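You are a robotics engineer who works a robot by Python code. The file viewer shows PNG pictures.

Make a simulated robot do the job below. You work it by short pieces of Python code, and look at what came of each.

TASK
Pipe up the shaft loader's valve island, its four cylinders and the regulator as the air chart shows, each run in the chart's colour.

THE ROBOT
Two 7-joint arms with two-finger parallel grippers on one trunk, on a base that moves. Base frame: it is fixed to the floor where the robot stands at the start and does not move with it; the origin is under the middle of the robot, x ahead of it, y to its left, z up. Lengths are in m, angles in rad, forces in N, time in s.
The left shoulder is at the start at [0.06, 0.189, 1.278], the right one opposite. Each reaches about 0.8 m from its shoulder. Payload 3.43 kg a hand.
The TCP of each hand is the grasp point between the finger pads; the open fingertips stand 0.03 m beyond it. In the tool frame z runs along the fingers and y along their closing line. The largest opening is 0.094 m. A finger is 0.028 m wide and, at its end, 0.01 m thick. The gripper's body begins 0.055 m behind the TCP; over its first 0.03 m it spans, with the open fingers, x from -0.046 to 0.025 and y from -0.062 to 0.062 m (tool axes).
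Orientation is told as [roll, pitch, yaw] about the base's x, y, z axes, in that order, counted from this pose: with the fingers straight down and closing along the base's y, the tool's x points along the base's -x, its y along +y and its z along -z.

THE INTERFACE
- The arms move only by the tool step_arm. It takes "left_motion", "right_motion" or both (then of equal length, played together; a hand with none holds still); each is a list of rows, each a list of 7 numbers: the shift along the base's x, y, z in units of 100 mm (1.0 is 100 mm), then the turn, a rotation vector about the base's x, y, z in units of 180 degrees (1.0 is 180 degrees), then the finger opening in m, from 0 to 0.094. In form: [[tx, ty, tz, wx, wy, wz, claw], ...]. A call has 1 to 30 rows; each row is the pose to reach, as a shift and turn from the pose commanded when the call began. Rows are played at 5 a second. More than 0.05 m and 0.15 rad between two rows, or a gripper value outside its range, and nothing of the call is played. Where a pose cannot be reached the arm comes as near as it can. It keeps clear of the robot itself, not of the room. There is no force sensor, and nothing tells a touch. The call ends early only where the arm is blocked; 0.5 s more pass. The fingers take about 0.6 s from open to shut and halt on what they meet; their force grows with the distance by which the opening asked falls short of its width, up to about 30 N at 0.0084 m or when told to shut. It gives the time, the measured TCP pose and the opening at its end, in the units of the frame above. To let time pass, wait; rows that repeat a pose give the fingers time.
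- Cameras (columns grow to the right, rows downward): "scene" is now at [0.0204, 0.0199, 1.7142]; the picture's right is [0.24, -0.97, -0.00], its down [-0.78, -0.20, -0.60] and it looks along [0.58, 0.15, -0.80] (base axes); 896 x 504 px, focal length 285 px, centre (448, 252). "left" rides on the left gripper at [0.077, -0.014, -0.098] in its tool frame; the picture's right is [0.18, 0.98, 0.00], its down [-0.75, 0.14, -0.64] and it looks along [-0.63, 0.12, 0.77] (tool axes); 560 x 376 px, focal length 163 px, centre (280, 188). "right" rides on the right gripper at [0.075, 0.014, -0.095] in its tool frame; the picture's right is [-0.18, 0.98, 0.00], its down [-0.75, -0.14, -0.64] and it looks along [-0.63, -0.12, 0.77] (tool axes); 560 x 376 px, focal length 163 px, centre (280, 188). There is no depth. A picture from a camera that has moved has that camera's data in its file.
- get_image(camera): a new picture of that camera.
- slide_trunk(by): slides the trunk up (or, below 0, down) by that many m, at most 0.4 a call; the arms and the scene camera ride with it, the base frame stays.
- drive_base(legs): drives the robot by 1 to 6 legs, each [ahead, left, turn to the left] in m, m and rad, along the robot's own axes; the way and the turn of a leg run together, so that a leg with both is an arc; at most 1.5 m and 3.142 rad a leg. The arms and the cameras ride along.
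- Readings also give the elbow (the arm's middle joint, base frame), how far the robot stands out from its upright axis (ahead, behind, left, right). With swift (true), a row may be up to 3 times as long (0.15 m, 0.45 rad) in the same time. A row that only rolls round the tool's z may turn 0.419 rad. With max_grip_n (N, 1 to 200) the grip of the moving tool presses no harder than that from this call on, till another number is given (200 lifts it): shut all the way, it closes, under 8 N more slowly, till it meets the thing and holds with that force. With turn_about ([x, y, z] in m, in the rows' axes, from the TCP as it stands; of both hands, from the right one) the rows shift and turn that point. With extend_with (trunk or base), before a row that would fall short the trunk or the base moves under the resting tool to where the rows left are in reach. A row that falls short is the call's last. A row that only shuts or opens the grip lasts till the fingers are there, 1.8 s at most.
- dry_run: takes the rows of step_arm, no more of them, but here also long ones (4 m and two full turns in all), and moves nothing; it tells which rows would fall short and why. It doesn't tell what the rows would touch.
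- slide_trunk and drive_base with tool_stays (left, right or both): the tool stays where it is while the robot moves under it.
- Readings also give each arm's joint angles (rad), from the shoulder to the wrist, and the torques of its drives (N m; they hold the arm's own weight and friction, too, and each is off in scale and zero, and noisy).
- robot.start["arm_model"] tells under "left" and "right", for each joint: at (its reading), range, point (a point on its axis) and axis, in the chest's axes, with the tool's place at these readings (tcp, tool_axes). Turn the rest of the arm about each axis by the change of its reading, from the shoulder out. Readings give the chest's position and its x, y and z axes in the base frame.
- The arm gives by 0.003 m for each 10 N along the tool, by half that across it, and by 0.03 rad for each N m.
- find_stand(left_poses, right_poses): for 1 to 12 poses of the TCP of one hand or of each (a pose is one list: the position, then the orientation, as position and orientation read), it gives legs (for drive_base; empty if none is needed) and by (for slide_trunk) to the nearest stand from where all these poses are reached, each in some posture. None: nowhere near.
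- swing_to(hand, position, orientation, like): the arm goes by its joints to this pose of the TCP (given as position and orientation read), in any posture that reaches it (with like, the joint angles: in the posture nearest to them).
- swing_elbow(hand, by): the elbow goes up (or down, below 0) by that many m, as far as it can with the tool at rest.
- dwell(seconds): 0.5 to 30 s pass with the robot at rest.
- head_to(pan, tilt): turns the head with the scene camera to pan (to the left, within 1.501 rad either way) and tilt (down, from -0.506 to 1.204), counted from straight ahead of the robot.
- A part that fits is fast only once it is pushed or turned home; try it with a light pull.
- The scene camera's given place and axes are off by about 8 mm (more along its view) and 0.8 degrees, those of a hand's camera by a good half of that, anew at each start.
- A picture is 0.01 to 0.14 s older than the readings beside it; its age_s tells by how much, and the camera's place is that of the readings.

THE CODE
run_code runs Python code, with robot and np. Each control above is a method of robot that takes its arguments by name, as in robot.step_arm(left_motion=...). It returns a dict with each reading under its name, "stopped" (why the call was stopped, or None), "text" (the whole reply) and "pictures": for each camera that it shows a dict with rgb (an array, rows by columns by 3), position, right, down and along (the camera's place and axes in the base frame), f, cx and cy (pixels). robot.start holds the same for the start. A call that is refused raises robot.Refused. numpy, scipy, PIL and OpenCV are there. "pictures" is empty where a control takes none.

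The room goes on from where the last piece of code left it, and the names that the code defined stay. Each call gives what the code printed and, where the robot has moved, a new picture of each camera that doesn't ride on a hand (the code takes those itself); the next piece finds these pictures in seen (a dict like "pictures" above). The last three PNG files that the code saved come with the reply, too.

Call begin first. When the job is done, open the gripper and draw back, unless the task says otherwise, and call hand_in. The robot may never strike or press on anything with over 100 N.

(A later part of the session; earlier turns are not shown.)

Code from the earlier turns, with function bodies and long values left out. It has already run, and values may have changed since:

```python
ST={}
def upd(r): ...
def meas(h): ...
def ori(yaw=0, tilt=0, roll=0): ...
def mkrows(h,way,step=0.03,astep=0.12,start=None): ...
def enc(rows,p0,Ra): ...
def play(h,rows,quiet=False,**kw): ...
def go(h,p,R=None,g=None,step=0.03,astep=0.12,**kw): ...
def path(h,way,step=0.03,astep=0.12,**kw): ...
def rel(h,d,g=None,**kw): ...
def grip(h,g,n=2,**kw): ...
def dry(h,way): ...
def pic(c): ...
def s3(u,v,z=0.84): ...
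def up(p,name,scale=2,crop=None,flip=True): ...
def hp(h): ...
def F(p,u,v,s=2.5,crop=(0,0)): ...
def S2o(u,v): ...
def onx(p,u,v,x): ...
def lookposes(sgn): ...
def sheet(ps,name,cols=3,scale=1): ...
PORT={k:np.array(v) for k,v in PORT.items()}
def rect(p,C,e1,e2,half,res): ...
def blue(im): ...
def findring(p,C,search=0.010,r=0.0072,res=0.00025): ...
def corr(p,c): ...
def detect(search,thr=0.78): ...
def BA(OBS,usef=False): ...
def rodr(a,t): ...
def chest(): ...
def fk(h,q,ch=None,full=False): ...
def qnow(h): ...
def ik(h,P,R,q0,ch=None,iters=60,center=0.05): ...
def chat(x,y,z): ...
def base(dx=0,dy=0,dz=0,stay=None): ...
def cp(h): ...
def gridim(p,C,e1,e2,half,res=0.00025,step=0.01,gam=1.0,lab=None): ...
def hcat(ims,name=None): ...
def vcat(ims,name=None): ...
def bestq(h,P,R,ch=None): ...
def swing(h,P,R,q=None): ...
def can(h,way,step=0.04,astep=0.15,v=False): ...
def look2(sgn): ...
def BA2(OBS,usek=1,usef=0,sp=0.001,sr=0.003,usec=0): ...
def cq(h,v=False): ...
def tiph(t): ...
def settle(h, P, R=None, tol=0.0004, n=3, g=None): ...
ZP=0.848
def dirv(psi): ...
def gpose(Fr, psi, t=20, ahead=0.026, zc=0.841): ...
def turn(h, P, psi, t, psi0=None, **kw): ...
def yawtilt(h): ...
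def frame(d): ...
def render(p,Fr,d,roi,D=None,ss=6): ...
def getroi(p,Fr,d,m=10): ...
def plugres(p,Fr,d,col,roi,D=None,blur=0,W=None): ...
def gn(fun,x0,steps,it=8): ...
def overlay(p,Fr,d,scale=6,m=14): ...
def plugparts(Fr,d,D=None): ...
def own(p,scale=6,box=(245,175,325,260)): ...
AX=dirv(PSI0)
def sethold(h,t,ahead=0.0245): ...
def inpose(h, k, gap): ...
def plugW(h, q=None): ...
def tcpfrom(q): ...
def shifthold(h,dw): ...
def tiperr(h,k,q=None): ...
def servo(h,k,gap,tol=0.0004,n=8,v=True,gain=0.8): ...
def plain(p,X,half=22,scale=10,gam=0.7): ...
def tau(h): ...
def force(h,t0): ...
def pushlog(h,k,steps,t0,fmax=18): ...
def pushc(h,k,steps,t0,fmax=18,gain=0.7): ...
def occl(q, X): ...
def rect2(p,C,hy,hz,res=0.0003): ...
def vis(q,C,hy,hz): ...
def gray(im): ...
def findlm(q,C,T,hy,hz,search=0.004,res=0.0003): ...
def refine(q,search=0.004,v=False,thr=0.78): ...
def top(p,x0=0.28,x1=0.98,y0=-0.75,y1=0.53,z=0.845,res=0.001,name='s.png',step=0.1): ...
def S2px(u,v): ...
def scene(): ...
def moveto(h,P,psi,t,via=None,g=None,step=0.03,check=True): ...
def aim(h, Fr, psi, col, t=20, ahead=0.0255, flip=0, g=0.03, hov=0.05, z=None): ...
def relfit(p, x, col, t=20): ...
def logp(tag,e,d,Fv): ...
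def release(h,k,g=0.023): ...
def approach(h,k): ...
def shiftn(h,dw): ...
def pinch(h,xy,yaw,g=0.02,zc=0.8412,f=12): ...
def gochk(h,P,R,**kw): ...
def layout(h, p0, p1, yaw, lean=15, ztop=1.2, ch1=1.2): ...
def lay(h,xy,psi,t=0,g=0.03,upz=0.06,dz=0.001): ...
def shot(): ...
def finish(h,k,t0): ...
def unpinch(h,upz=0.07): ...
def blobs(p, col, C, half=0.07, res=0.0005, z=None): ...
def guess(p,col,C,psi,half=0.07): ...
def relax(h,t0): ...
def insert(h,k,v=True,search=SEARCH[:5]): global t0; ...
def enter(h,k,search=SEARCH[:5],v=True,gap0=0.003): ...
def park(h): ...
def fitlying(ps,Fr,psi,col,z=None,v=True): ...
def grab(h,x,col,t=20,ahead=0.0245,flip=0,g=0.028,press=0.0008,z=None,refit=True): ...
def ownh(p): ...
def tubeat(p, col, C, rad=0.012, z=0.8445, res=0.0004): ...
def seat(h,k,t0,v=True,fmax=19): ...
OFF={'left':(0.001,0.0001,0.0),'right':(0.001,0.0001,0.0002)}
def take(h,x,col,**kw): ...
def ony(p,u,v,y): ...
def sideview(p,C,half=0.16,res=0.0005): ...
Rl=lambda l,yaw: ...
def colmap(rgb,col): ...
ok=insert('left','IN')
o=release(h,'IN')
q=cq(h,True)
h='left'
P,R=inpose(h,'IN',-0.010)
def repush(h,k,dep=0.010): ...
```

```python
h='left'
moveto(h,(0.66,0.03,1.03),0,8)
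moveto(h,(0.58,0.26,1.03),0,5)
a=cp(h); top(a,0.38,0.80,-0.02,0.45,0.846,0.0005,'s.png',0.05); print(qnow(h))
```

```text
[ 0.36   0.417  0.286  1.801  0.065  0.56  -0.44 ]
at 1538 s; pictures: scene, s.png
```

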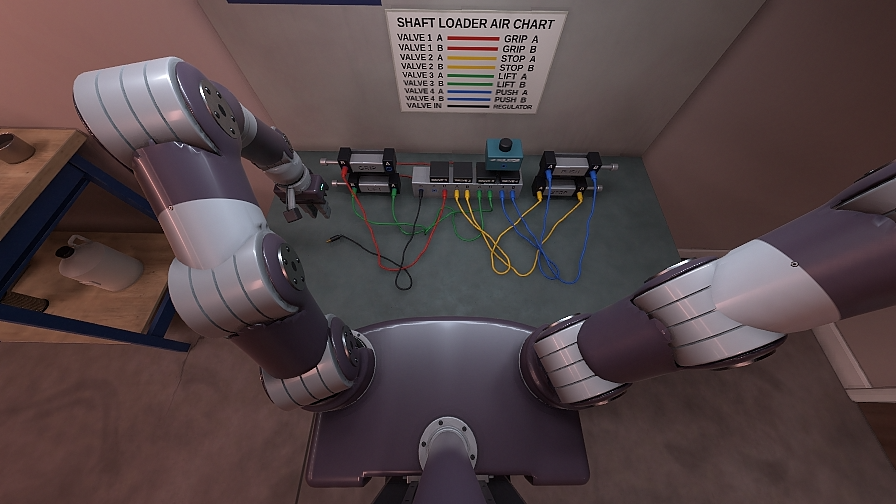

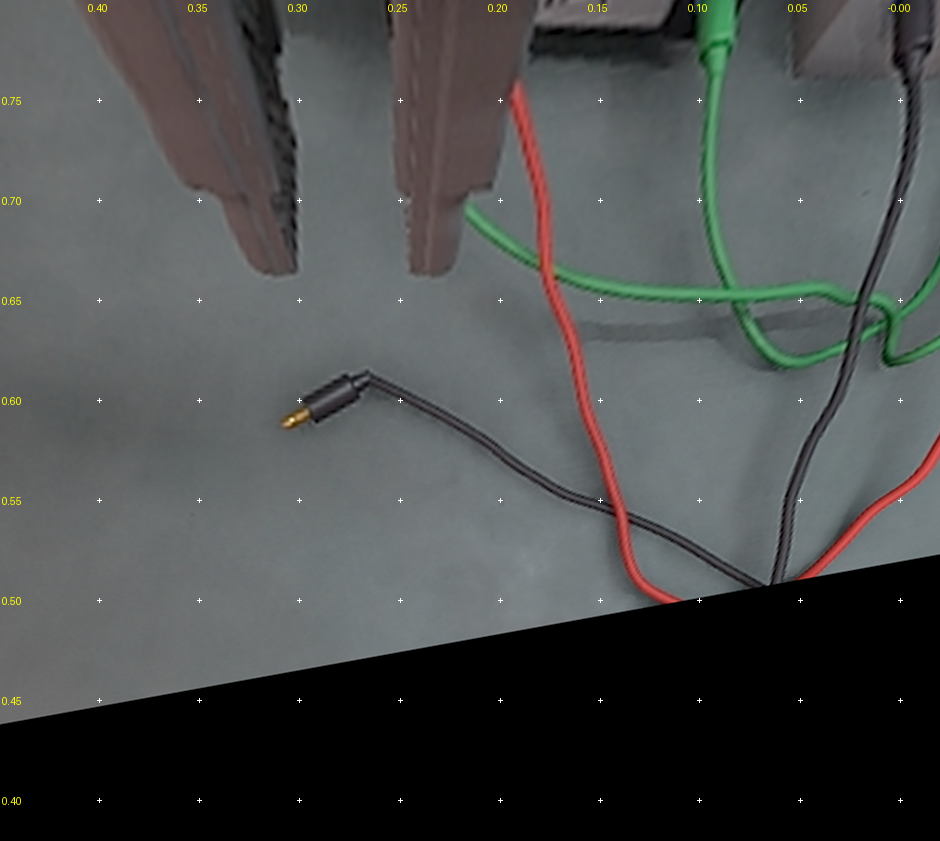

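```python
h='left'
moveto(h,(0.60,0.29,0.99),120,10,g=0.028)
x,a=aim(h,(0.594,0.294),120,'black')
o=overlay(a,np.r_[x[:2],ZP],dirv(x[2]),6,16)
r3=take(h,x,'black')
hcat([o]+[own(q) for q in r3],'t.png'); print(qnow(h))
```

```text
fit [  0.5932   0.2968 121.0323] rms 0.091
fit [  0.5943   0.2981 120.3281] rms 0.129
grab dz 0.3 Fz -4.3 gap 0.0124
rel [  0.0201  -0.0005 -18.088 ]
[ 0.197  0.82   0.408  1.388 -0.525  0.703  2.318]
at 1549 s; pictures: scene, t.png
```

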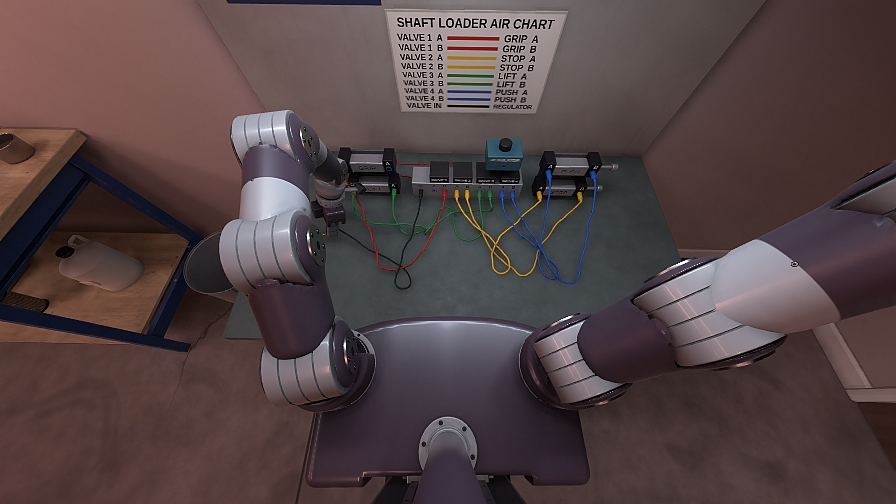

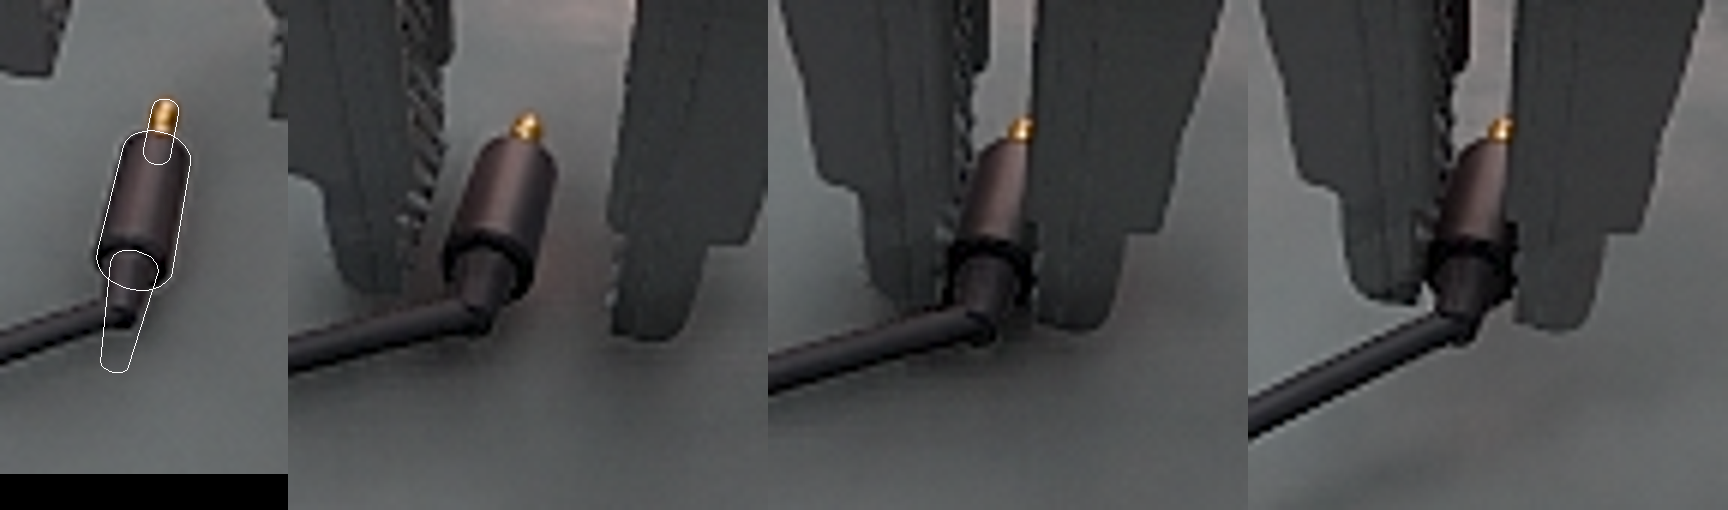

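```python
h='left'
sethold(h,20); shiftn(h,OFF[h])
moveto(h,(0.53,0.27,0.93),100,15,step=0.015)
base(-0.09,0)
moveto(h,(0.43,0.15,0.98),70,10,step=0.015)
base(0,-0.17)
moveto(h,(0.46,-0.10,1.04),20,8,step=0.015)
p=scene(); top(p,0.25,1.0,-0.6,0.4,0.848,0.001,'s.png'); print(qnow(h),ST['left_finger_gap'])
```

```text
chest [ 0.0627 -0.0737  1.1889]
chest [ 0.0653 -0.252   1.1885]
[-0.18   0.33   0.157  2.157 -0.169  0.379  0.656] 0.0124
at 1559 s; pictures: scene, s.png
```

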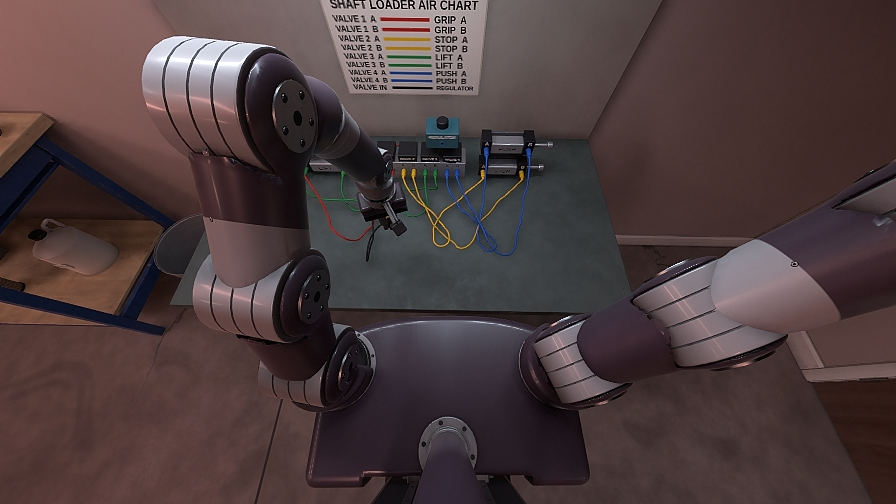

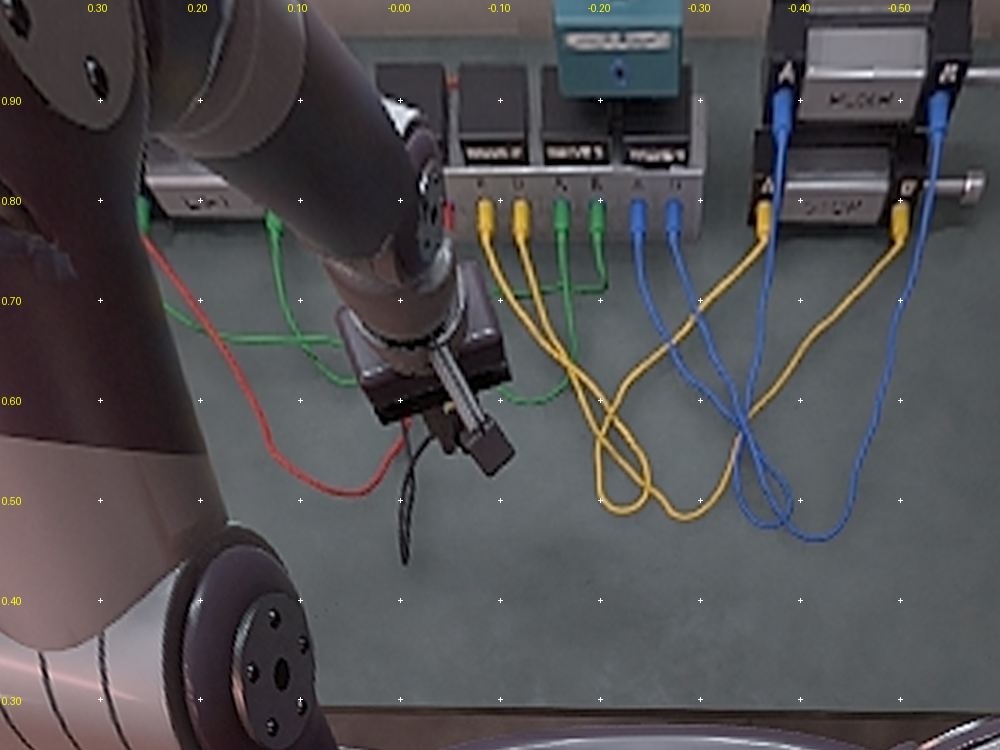

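```python
h='left'
moveto(h,(0.56,-0.17,1.05),0,12,step=0.015)
base(0.07,-0.05,0.03)
moveto(h,(0.66,-0.224,1.05),0,20,step=0.015)
approach(h,'REG')
a=cq(h,True); up(a,'a.png',2); hcat([own(a)],'t.png')
```

```text
chest [ 0.1385 -0.299   1.2192]
q [-0.272  0.81   0.101  1.525 -0.239  0.374  0.452] tip [-10.1  -0.4  -0.1]
marks ['1A', 't1A', 't1B', 't2A', 't2B', 't3A', 't4A', 't4B', 'tSA', 'tPA', 'V1', 'V2'] dpos mm [-0.2  0.6 -0.4] drot [ 0.5  1.  -0.7] res 0.6
at 1567 s; pictures: scene, a.png, t.png
```

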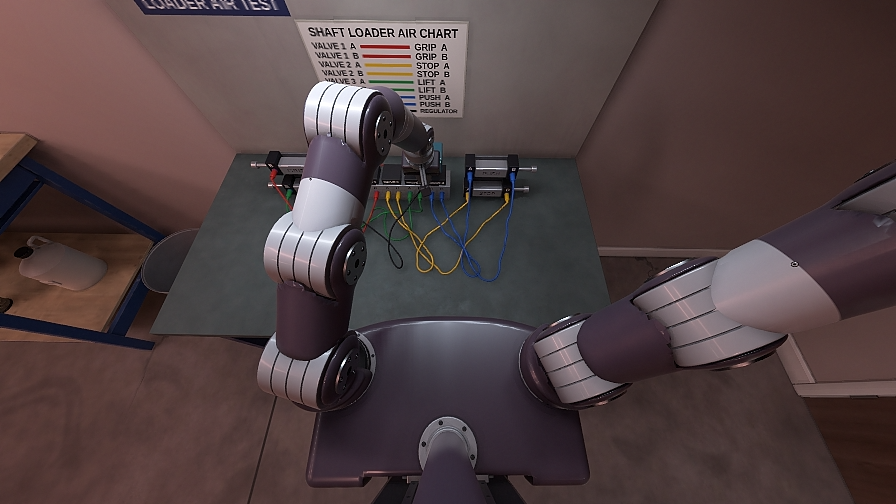

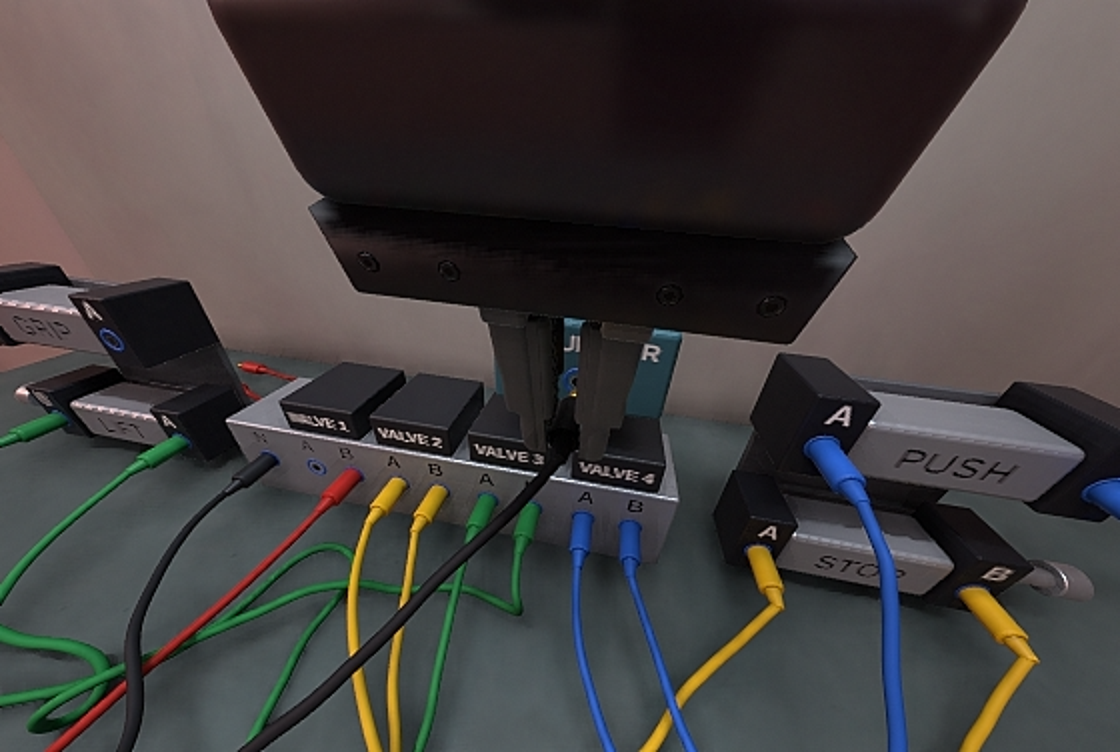

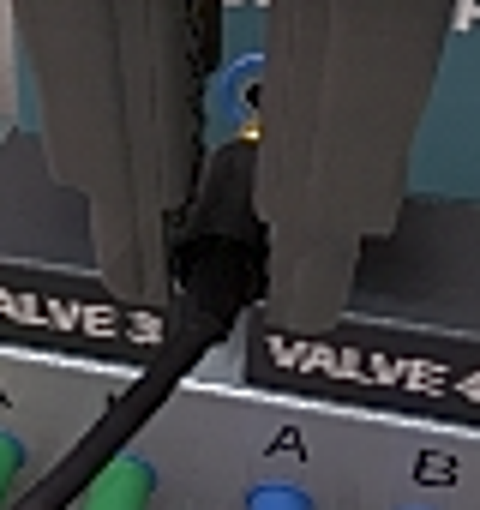

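```python
ok=insert('left','REG'); print(ok, qnow('left'))
```

```text
enter (-1.6 -0.4 0.2|-0) (-0.7 -0.5 0.1|0) (0.3 -0.3 0.0|1) (1.3 0.7 -0.1|1) (2.5 0.8 -0.2|1) (4.0 -0.1 -0.7|1)
  push 4.6/2 5.6/3 8.0/3 9.4/4 10.1/6 10.6/7 11.5/10 14.9/8 15.6/10 15.6/13 15.7/16 side [1.7 1.1]
  pull 15.6/11 15.5/1 15.6/-3 15.6/-6 hole at [-0.06 -0.73] home True
True [-0.274  0.733  0.082  1.541 -0.204  0.452  0.415]
at 1582 s; pictures: scene, t.png
```

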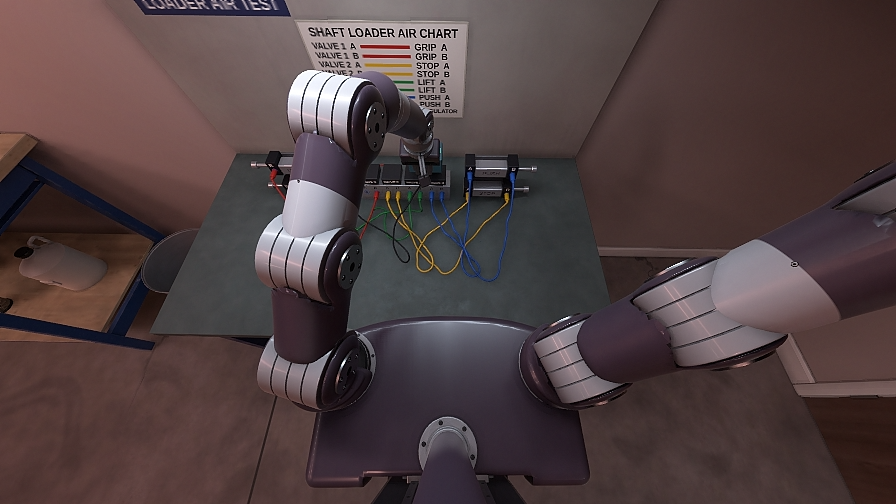

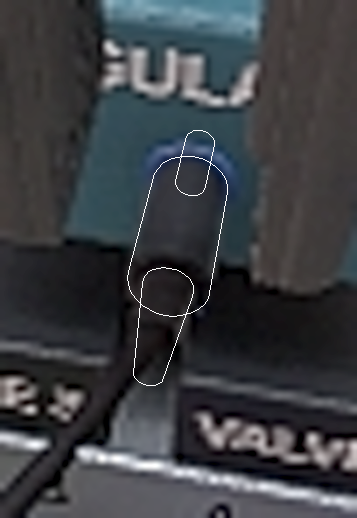

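```python
h='left'
moveto(h,(0.66,-0.20,1.10),0,10)
base(dz=0.10)
moveto(h,(0.60,-0.16,1.19),-90,0,g=0.04)
base(0,0.12)
base(0.205,0)
print(meas(h)[0],meas('right')[0])
base(dz=-0.10)
moveto(h,(0.87,-0.06,1.05),-90,0,step=0.02)
moveto(h,(0.905,-0.063,0.99),-90,0,step=0.015)
a=cp(h); top(a,0.8,1.0,-0.25,0.1,0.8445,0.0003,'s.png',0.02); up(a,'a.png',2)
print(qnow(h),meas(h)[0])
```

```text
chest [ 0.1387 -0.2985  1.3179]
chest [ 0.1348 -0.1813  1.3169]
chest [ 0.3411 -0.1774  1.3187]
[ 0.8035 -0.0369  1.1895] [ 0.5444 -0.6653  1.1798]
chest [ 0.339  -0.1756  1.2182]
[-0.164  1.028  0.017  1.251  0.     0.846 -1.429] [ 0.9066 -0.0622  0.9895]
at 1597 s; pictures: scene, s.png, a.png
```

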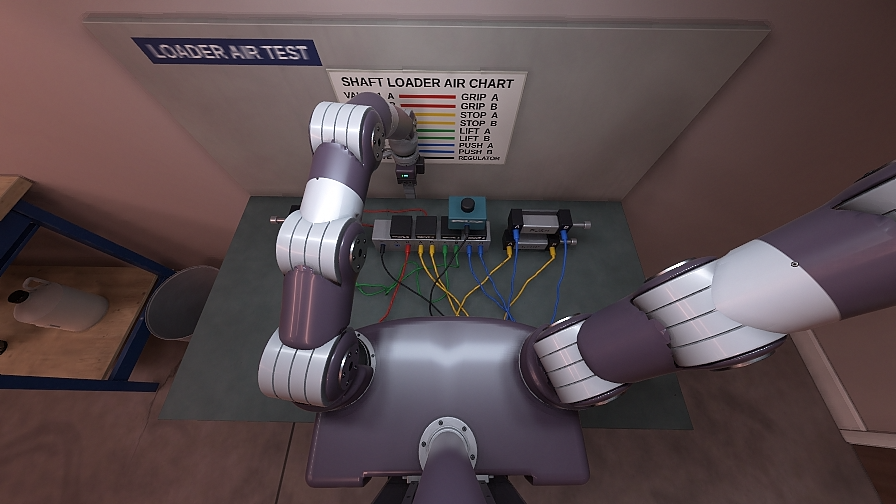

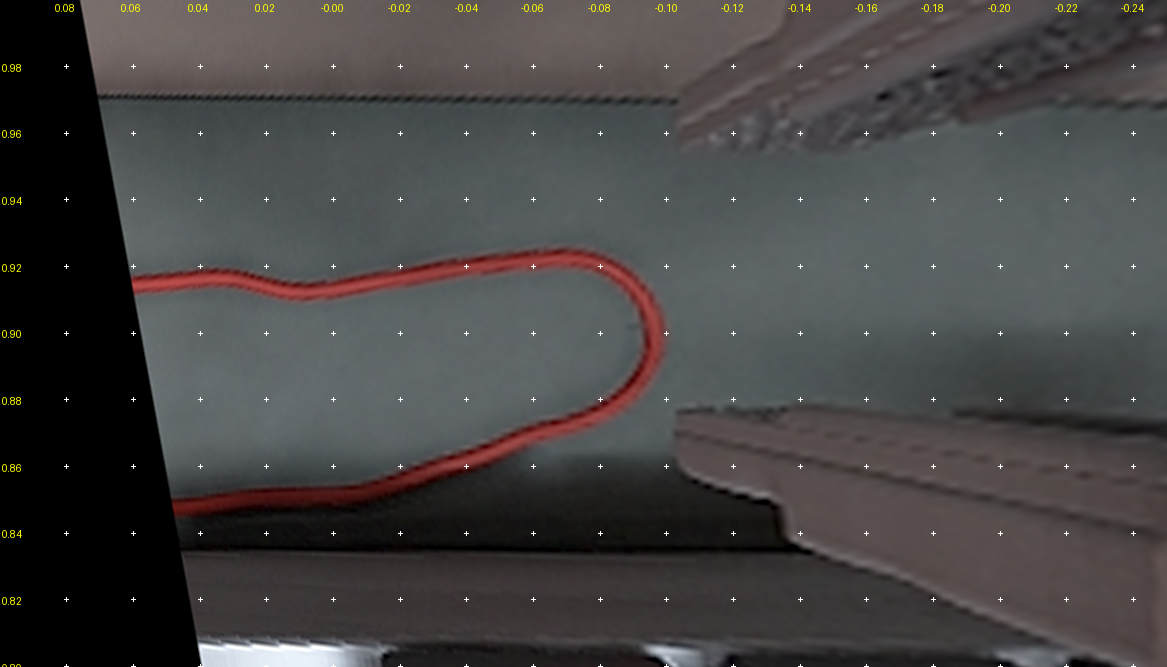

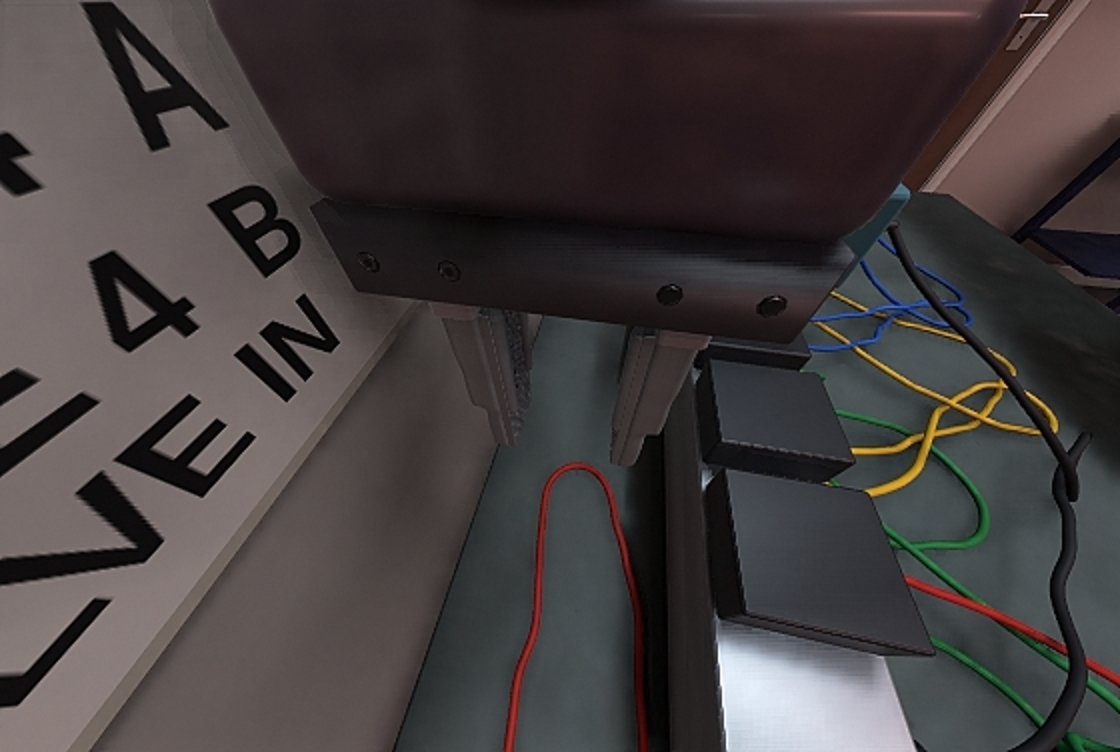

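```python
h='left'
moveto(h,(0.908,-0.058,0.93),-90,0,step=0.012)
moveto(h,(0.909,-0.058,0.90),-90,0,step=0.012)
a=cp(h); c,ang=tubeat(a,'red',np.array([0.921,-0.058])); print(tcpfrom(a)[0],meas(h)[0])
if c[0]-tcpfrom(a)[0][0]<0.0155:
    pinch(h,(0.909,-0.058),-90,g=0.04,zc=0.8415)
    print(meas(h)[0]); a=cp(h)
    rel(h,(-0.008,0,0.04),step=0.01,quiet=True)
    rel(h,(-0.006,0,0.07),step=0.015,quiet=True)
b=cp(h); hcat([own(a),own(b)],'t.png'); up(b,'a.png',2); print(ST['left_finger_gap'])
```

```text
tube at [ 0.9214 -0.0579] -84 thick [1.6 6.9]
[ 0.9103 -0.0582  0.8991] [ 0.9107 -0.0591  0.8991]
pinch gap 0.0046
[ 0.908  -0.0567  0.8726]
0.0046
at 1607 s; pictures: scene, t.png, a.png
```

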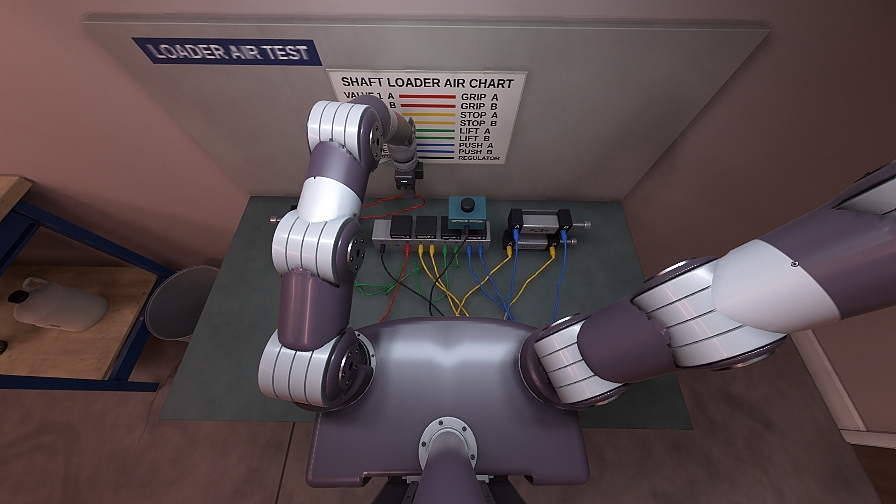

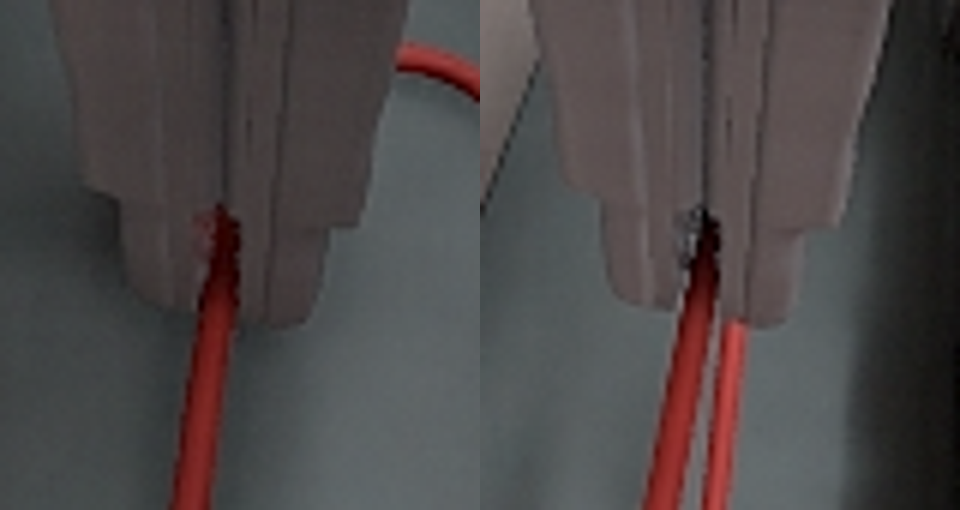

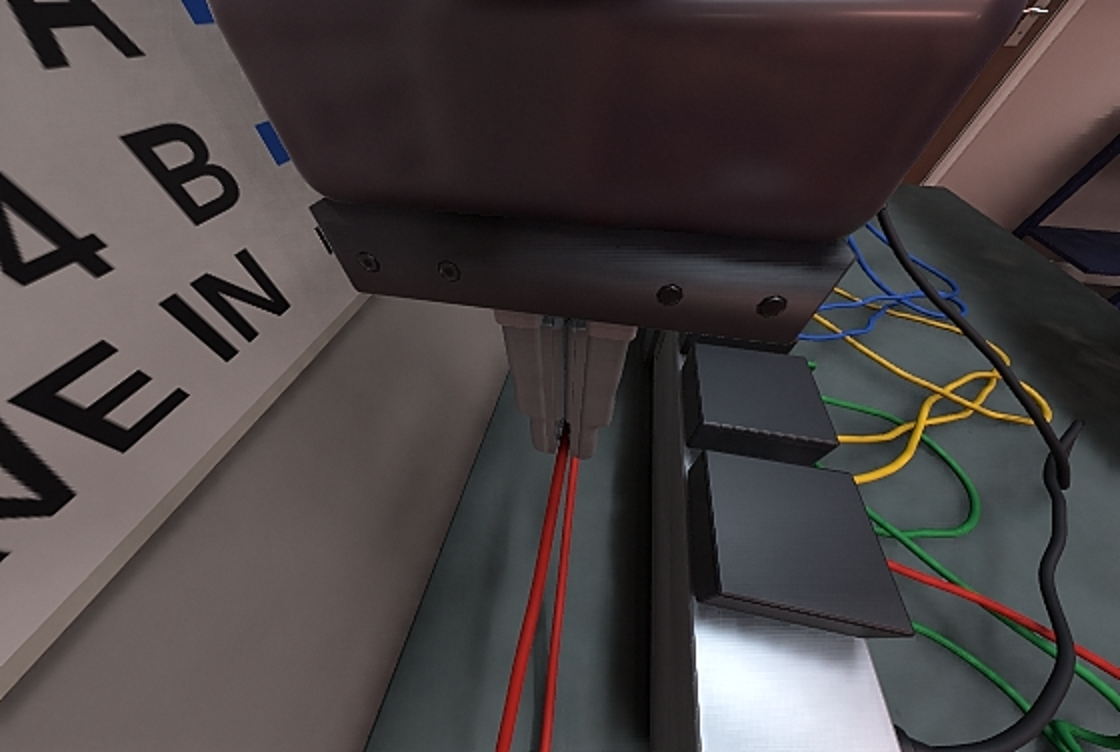

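```python
h='left'
gochk(h,np.array([0.89,-0.04,1.03]),ori(-90,0),step=0.012)
base(dz=0.09); base(dz=0.10)
gochk(h,np.array([0.885,-0.02,1.30]),Rl(15,-90),step=0.012)
robot.dwell(seconds=1)
gochk(h,np.array([0.88,0.0,1.38]),Rl(25,-90),step=0.012)
robot.dwell(seconds=1)
a=cp(h); up(a,'a.png',2); print(meas(h)[0],qnow(h),ST['left_finger_gap'])
p=scene(); up(p,'s.png',4,(300,110,560,290),flip=False)
```

```text
chest [ 0.3414 -0.1776  1.307 ]
chest [ 0.3428 -0.1778  1.408 ]
[ 0.8802 -0.0004  1.3818] [-0.049  0.37   0.035  1.752 -0.017  0.546 -1.525] 0.0046
at 1618 s; pictures: scene, a.png, s.png
```

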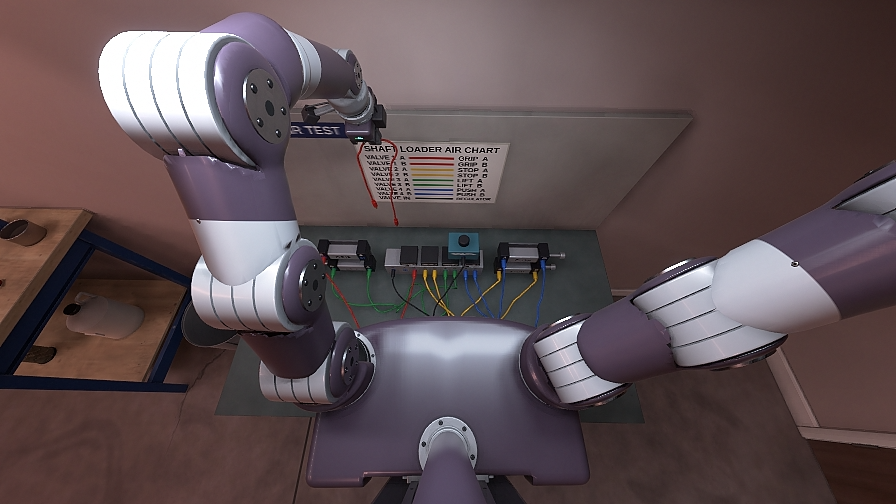

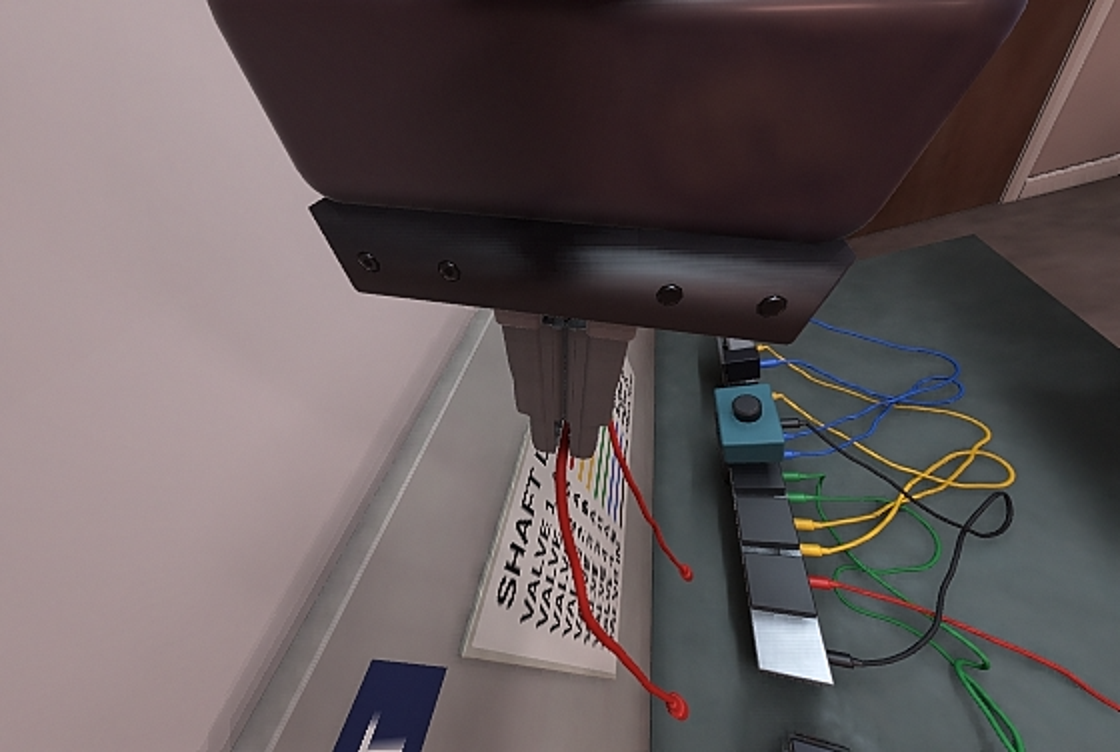

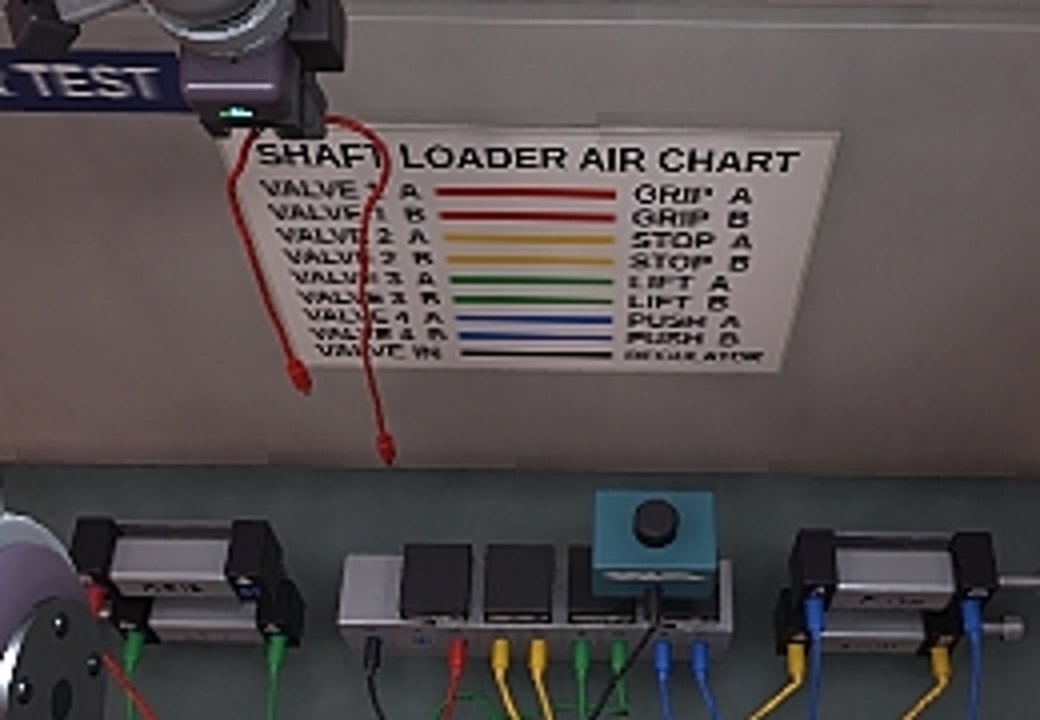

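```python
h='left'
gochk(h,np.array([0.80,0.02,1.39]),Rl(22,-90),step=0.012)
robot.dwell(seconds=0.7)
base(-0.205,0.0)
base(0,0.27)
robot.dwell(seconds=1.0)
gochk(h,np.array([0.66,0.385,1.35]),Rl(20,-90),step=0.012)
print(ST['left_finger_gap'])
layout(h,(0.68,0.385),(0.355,0.385),-90,ztop=1.235)
unpinch(h)
moveto(h,(0.42,0.56,1.04),-30,0)
p=scene(); top(p,0.25,1.0,-0.2,0.6,0.848,0.0008,'s.png')
```

```text
chest [ 0.1352 -0.1801  1.408 ]
chest [0.1341 0.0942 1.4068]
0.0046
laid [0.3539 0.3861 0.8747] [0.1339 0.0929 1.2045]
at 1657 s; pictures: scene, s.png
```

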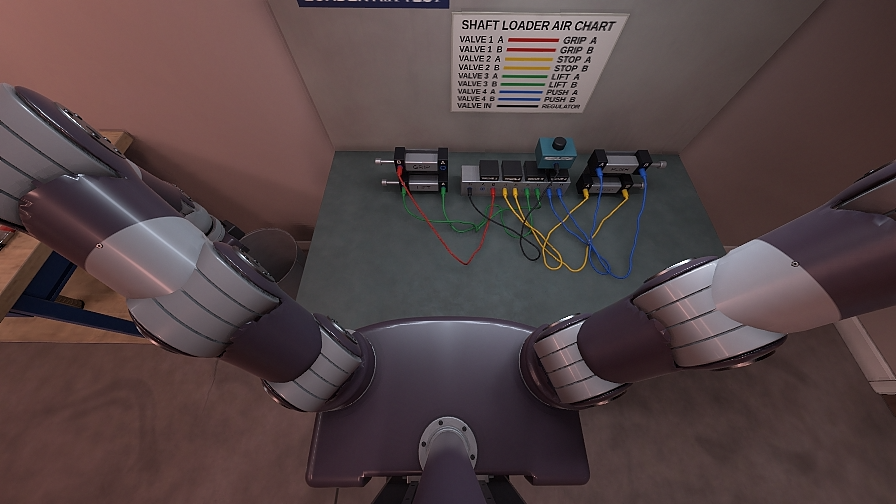

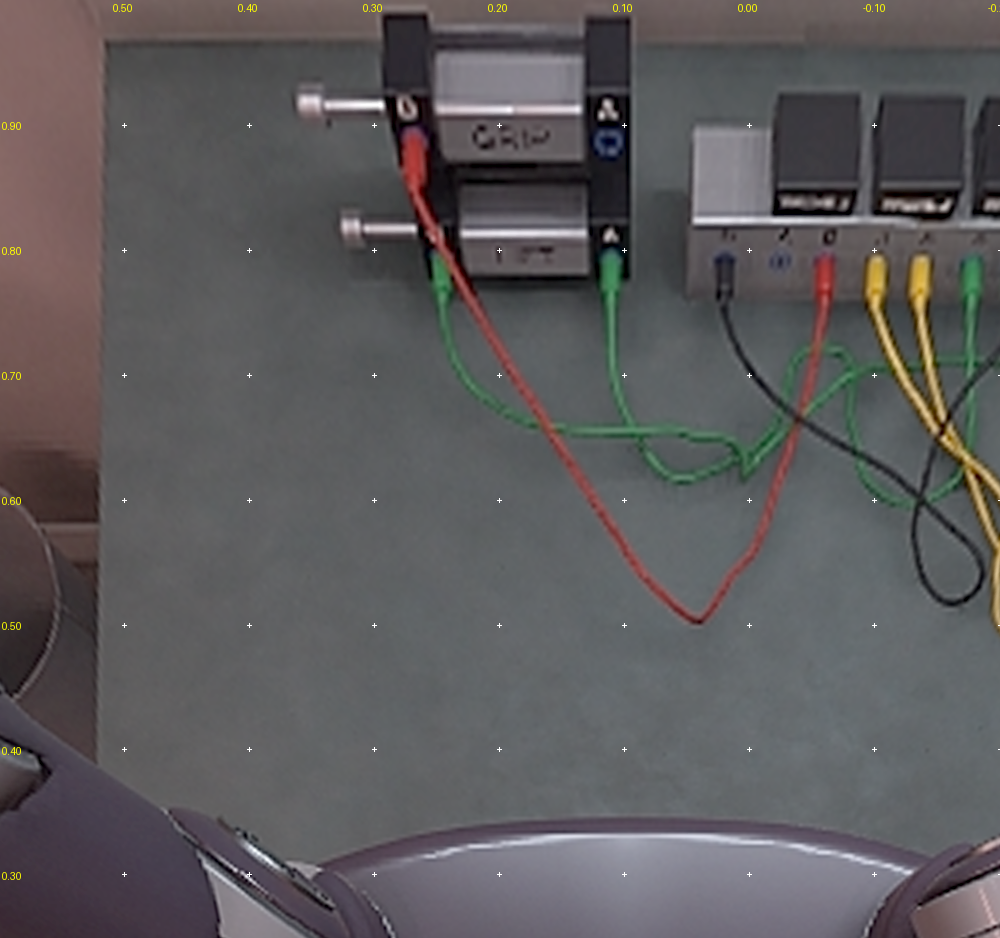

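```python
a=cp('left'); up(a,'a.png',2)
upd(robot.head_to(pan=0.7,tilt=1.1))
p=scene(); up(p,'s.png',1.8,flip=False); print(ST['left_finger_gap'])
```

```text
0.0184
at 1658 s; pictures: scene, a.png, s.png
```

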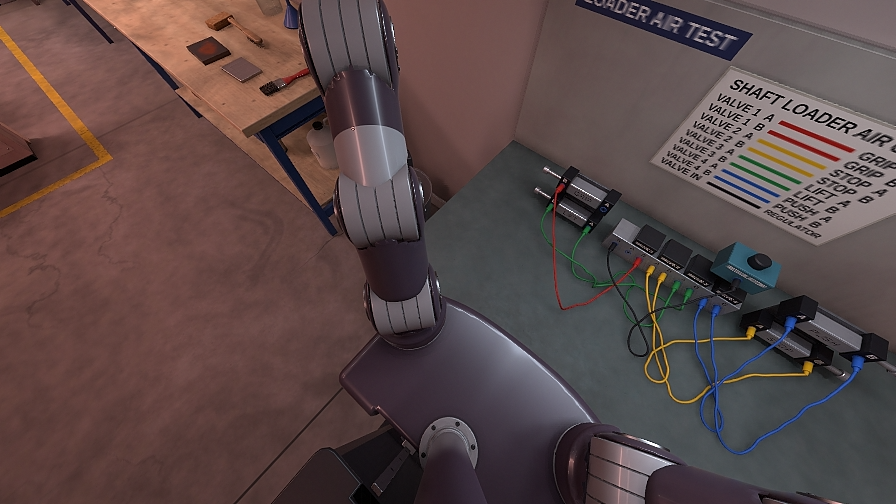

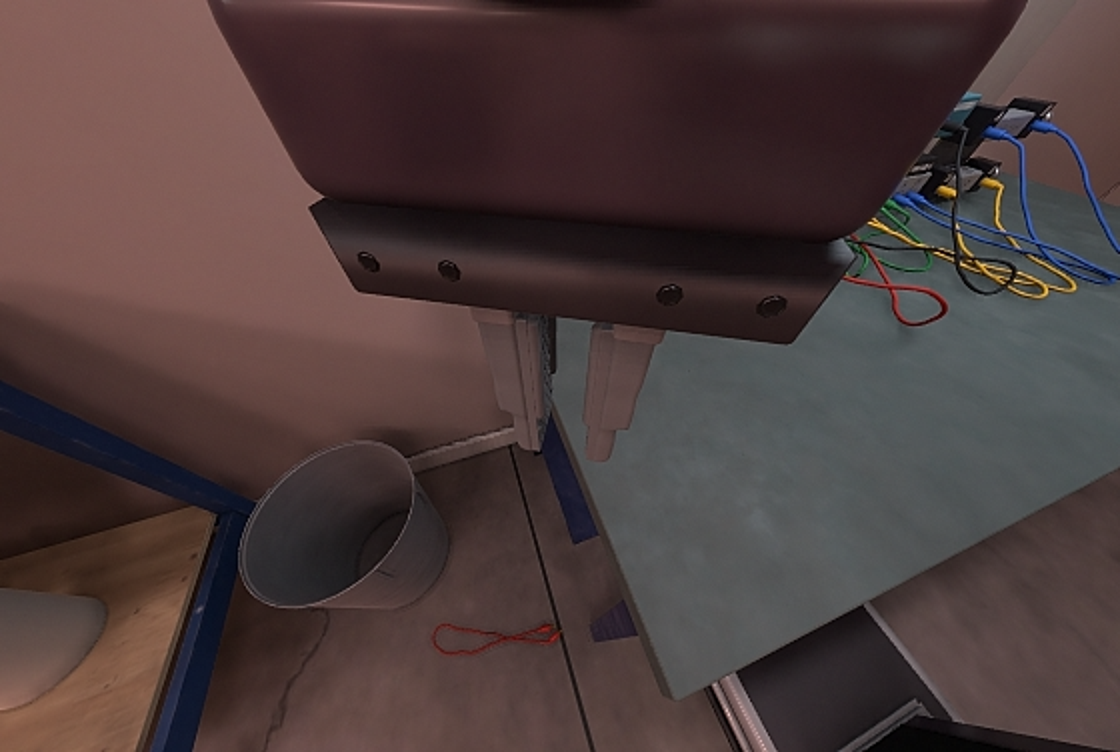

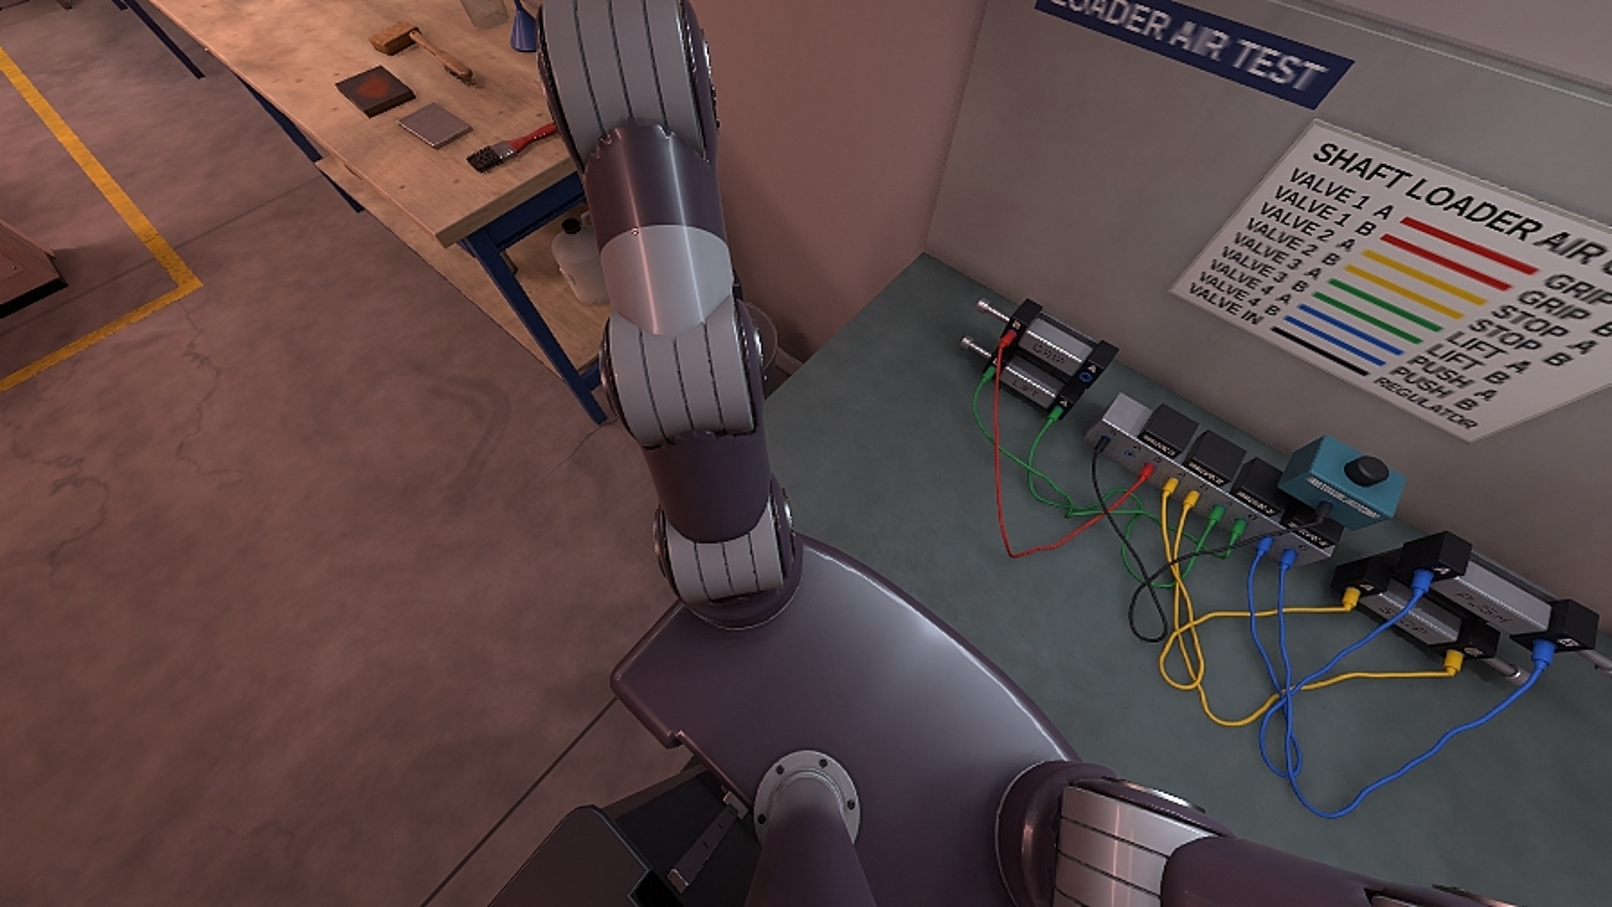

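```python
upd(robot.head_to(pan=0,tilt=1.1))
a=cp('left'); top(a,0.1,1.3,0.1,1.4,0.003,0.0015,'s.png',0.1)
print(meas('left')[0], ST['stands out'], ST['trunk travel left (down, up)'], ST['robot x, y, heading'])
```

```text
[0.4207 0.5599 1.0413] [0.348, 0.242, 0.518, 0.539] [-0.777, 0.213] [0.0818, 0.1394, 0.447]
at 1660 s; pictures: scene, s.png
```

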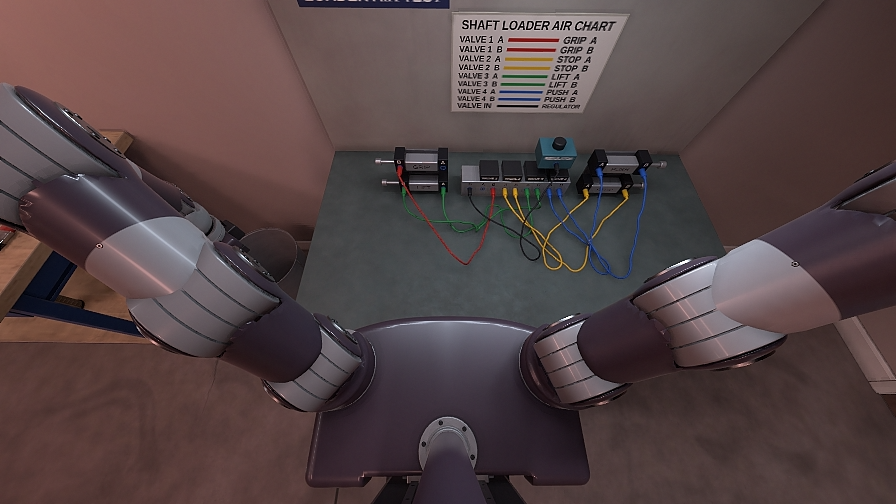

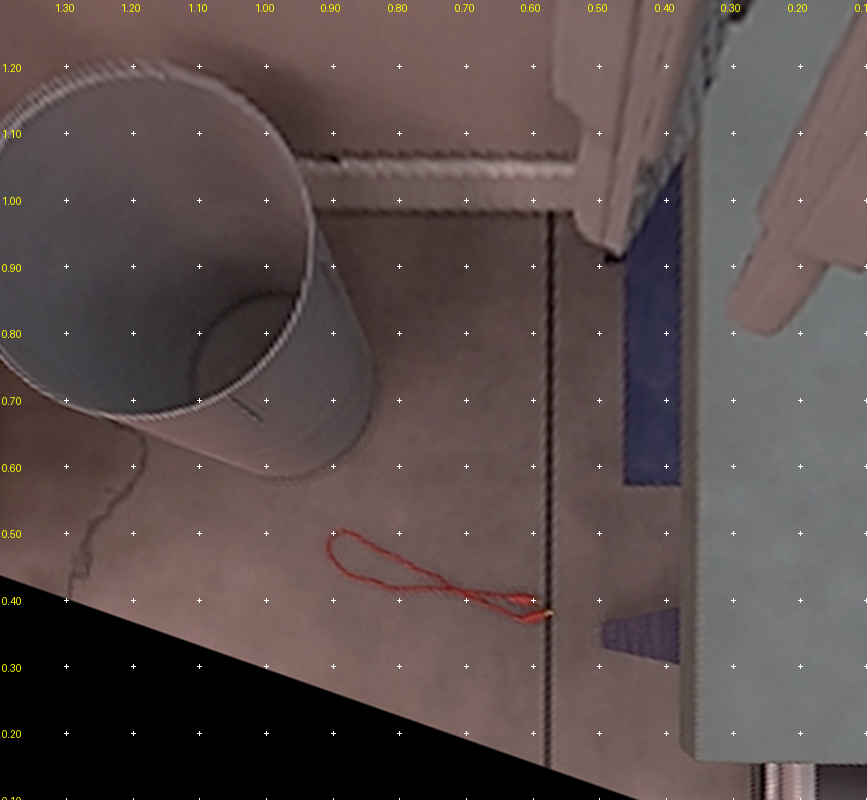

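```python
upd(robot.head_to(pan=0.9,tilt=1.0))
moveto('left',(0.47,0.33,1.06),-30,0)
p=scene(); top(p,-0.7,1.1,0.2,2.0,0.0,0.002,'s.png',0.2); top(p,-0.7,1.1,0.2,2.0,0.85,0.002,'a.png',0.2)
for cz in (0.44,0.5,0.55):
    for cx in (0.0,0.05):
        q,e,mg=bestq('left',(0.46,0.89,0.03),ori(-40,0),chat(cx,0.70,cz)); print(cx,cz,np.round(q,2),round(e,4),round(mg,2))
```

```text
0.0 0.44 [ 0.    0.99  0.65  1.21  0.    0.3  -0.7 ] 0.0 0.66
0.05 0.44 [ 0.    0.86  0.79  1.34  0.    0.15 -0.7 ] 0.0 0.81
0.0 0.5 [ 0.    1.21  0.61  1.05  0.    0.28 -0.7 ] 0.0 0.68
0.05 0.5 [ 0.    1.07  0.78  1.16  0.    0.13 -0.7 ] 0.0 0.83
0.0 0.55 [ 0.    1.42  0.53  0.91  0.    0.29 -0.7 ] 0.0 0.67
0.05 0.55 [ 0.    1.28  0.73  1.    0.    0.13 -0.7 ] 0.0 0.83
at 1664 s; pictures: scene, s.png, a.png
```

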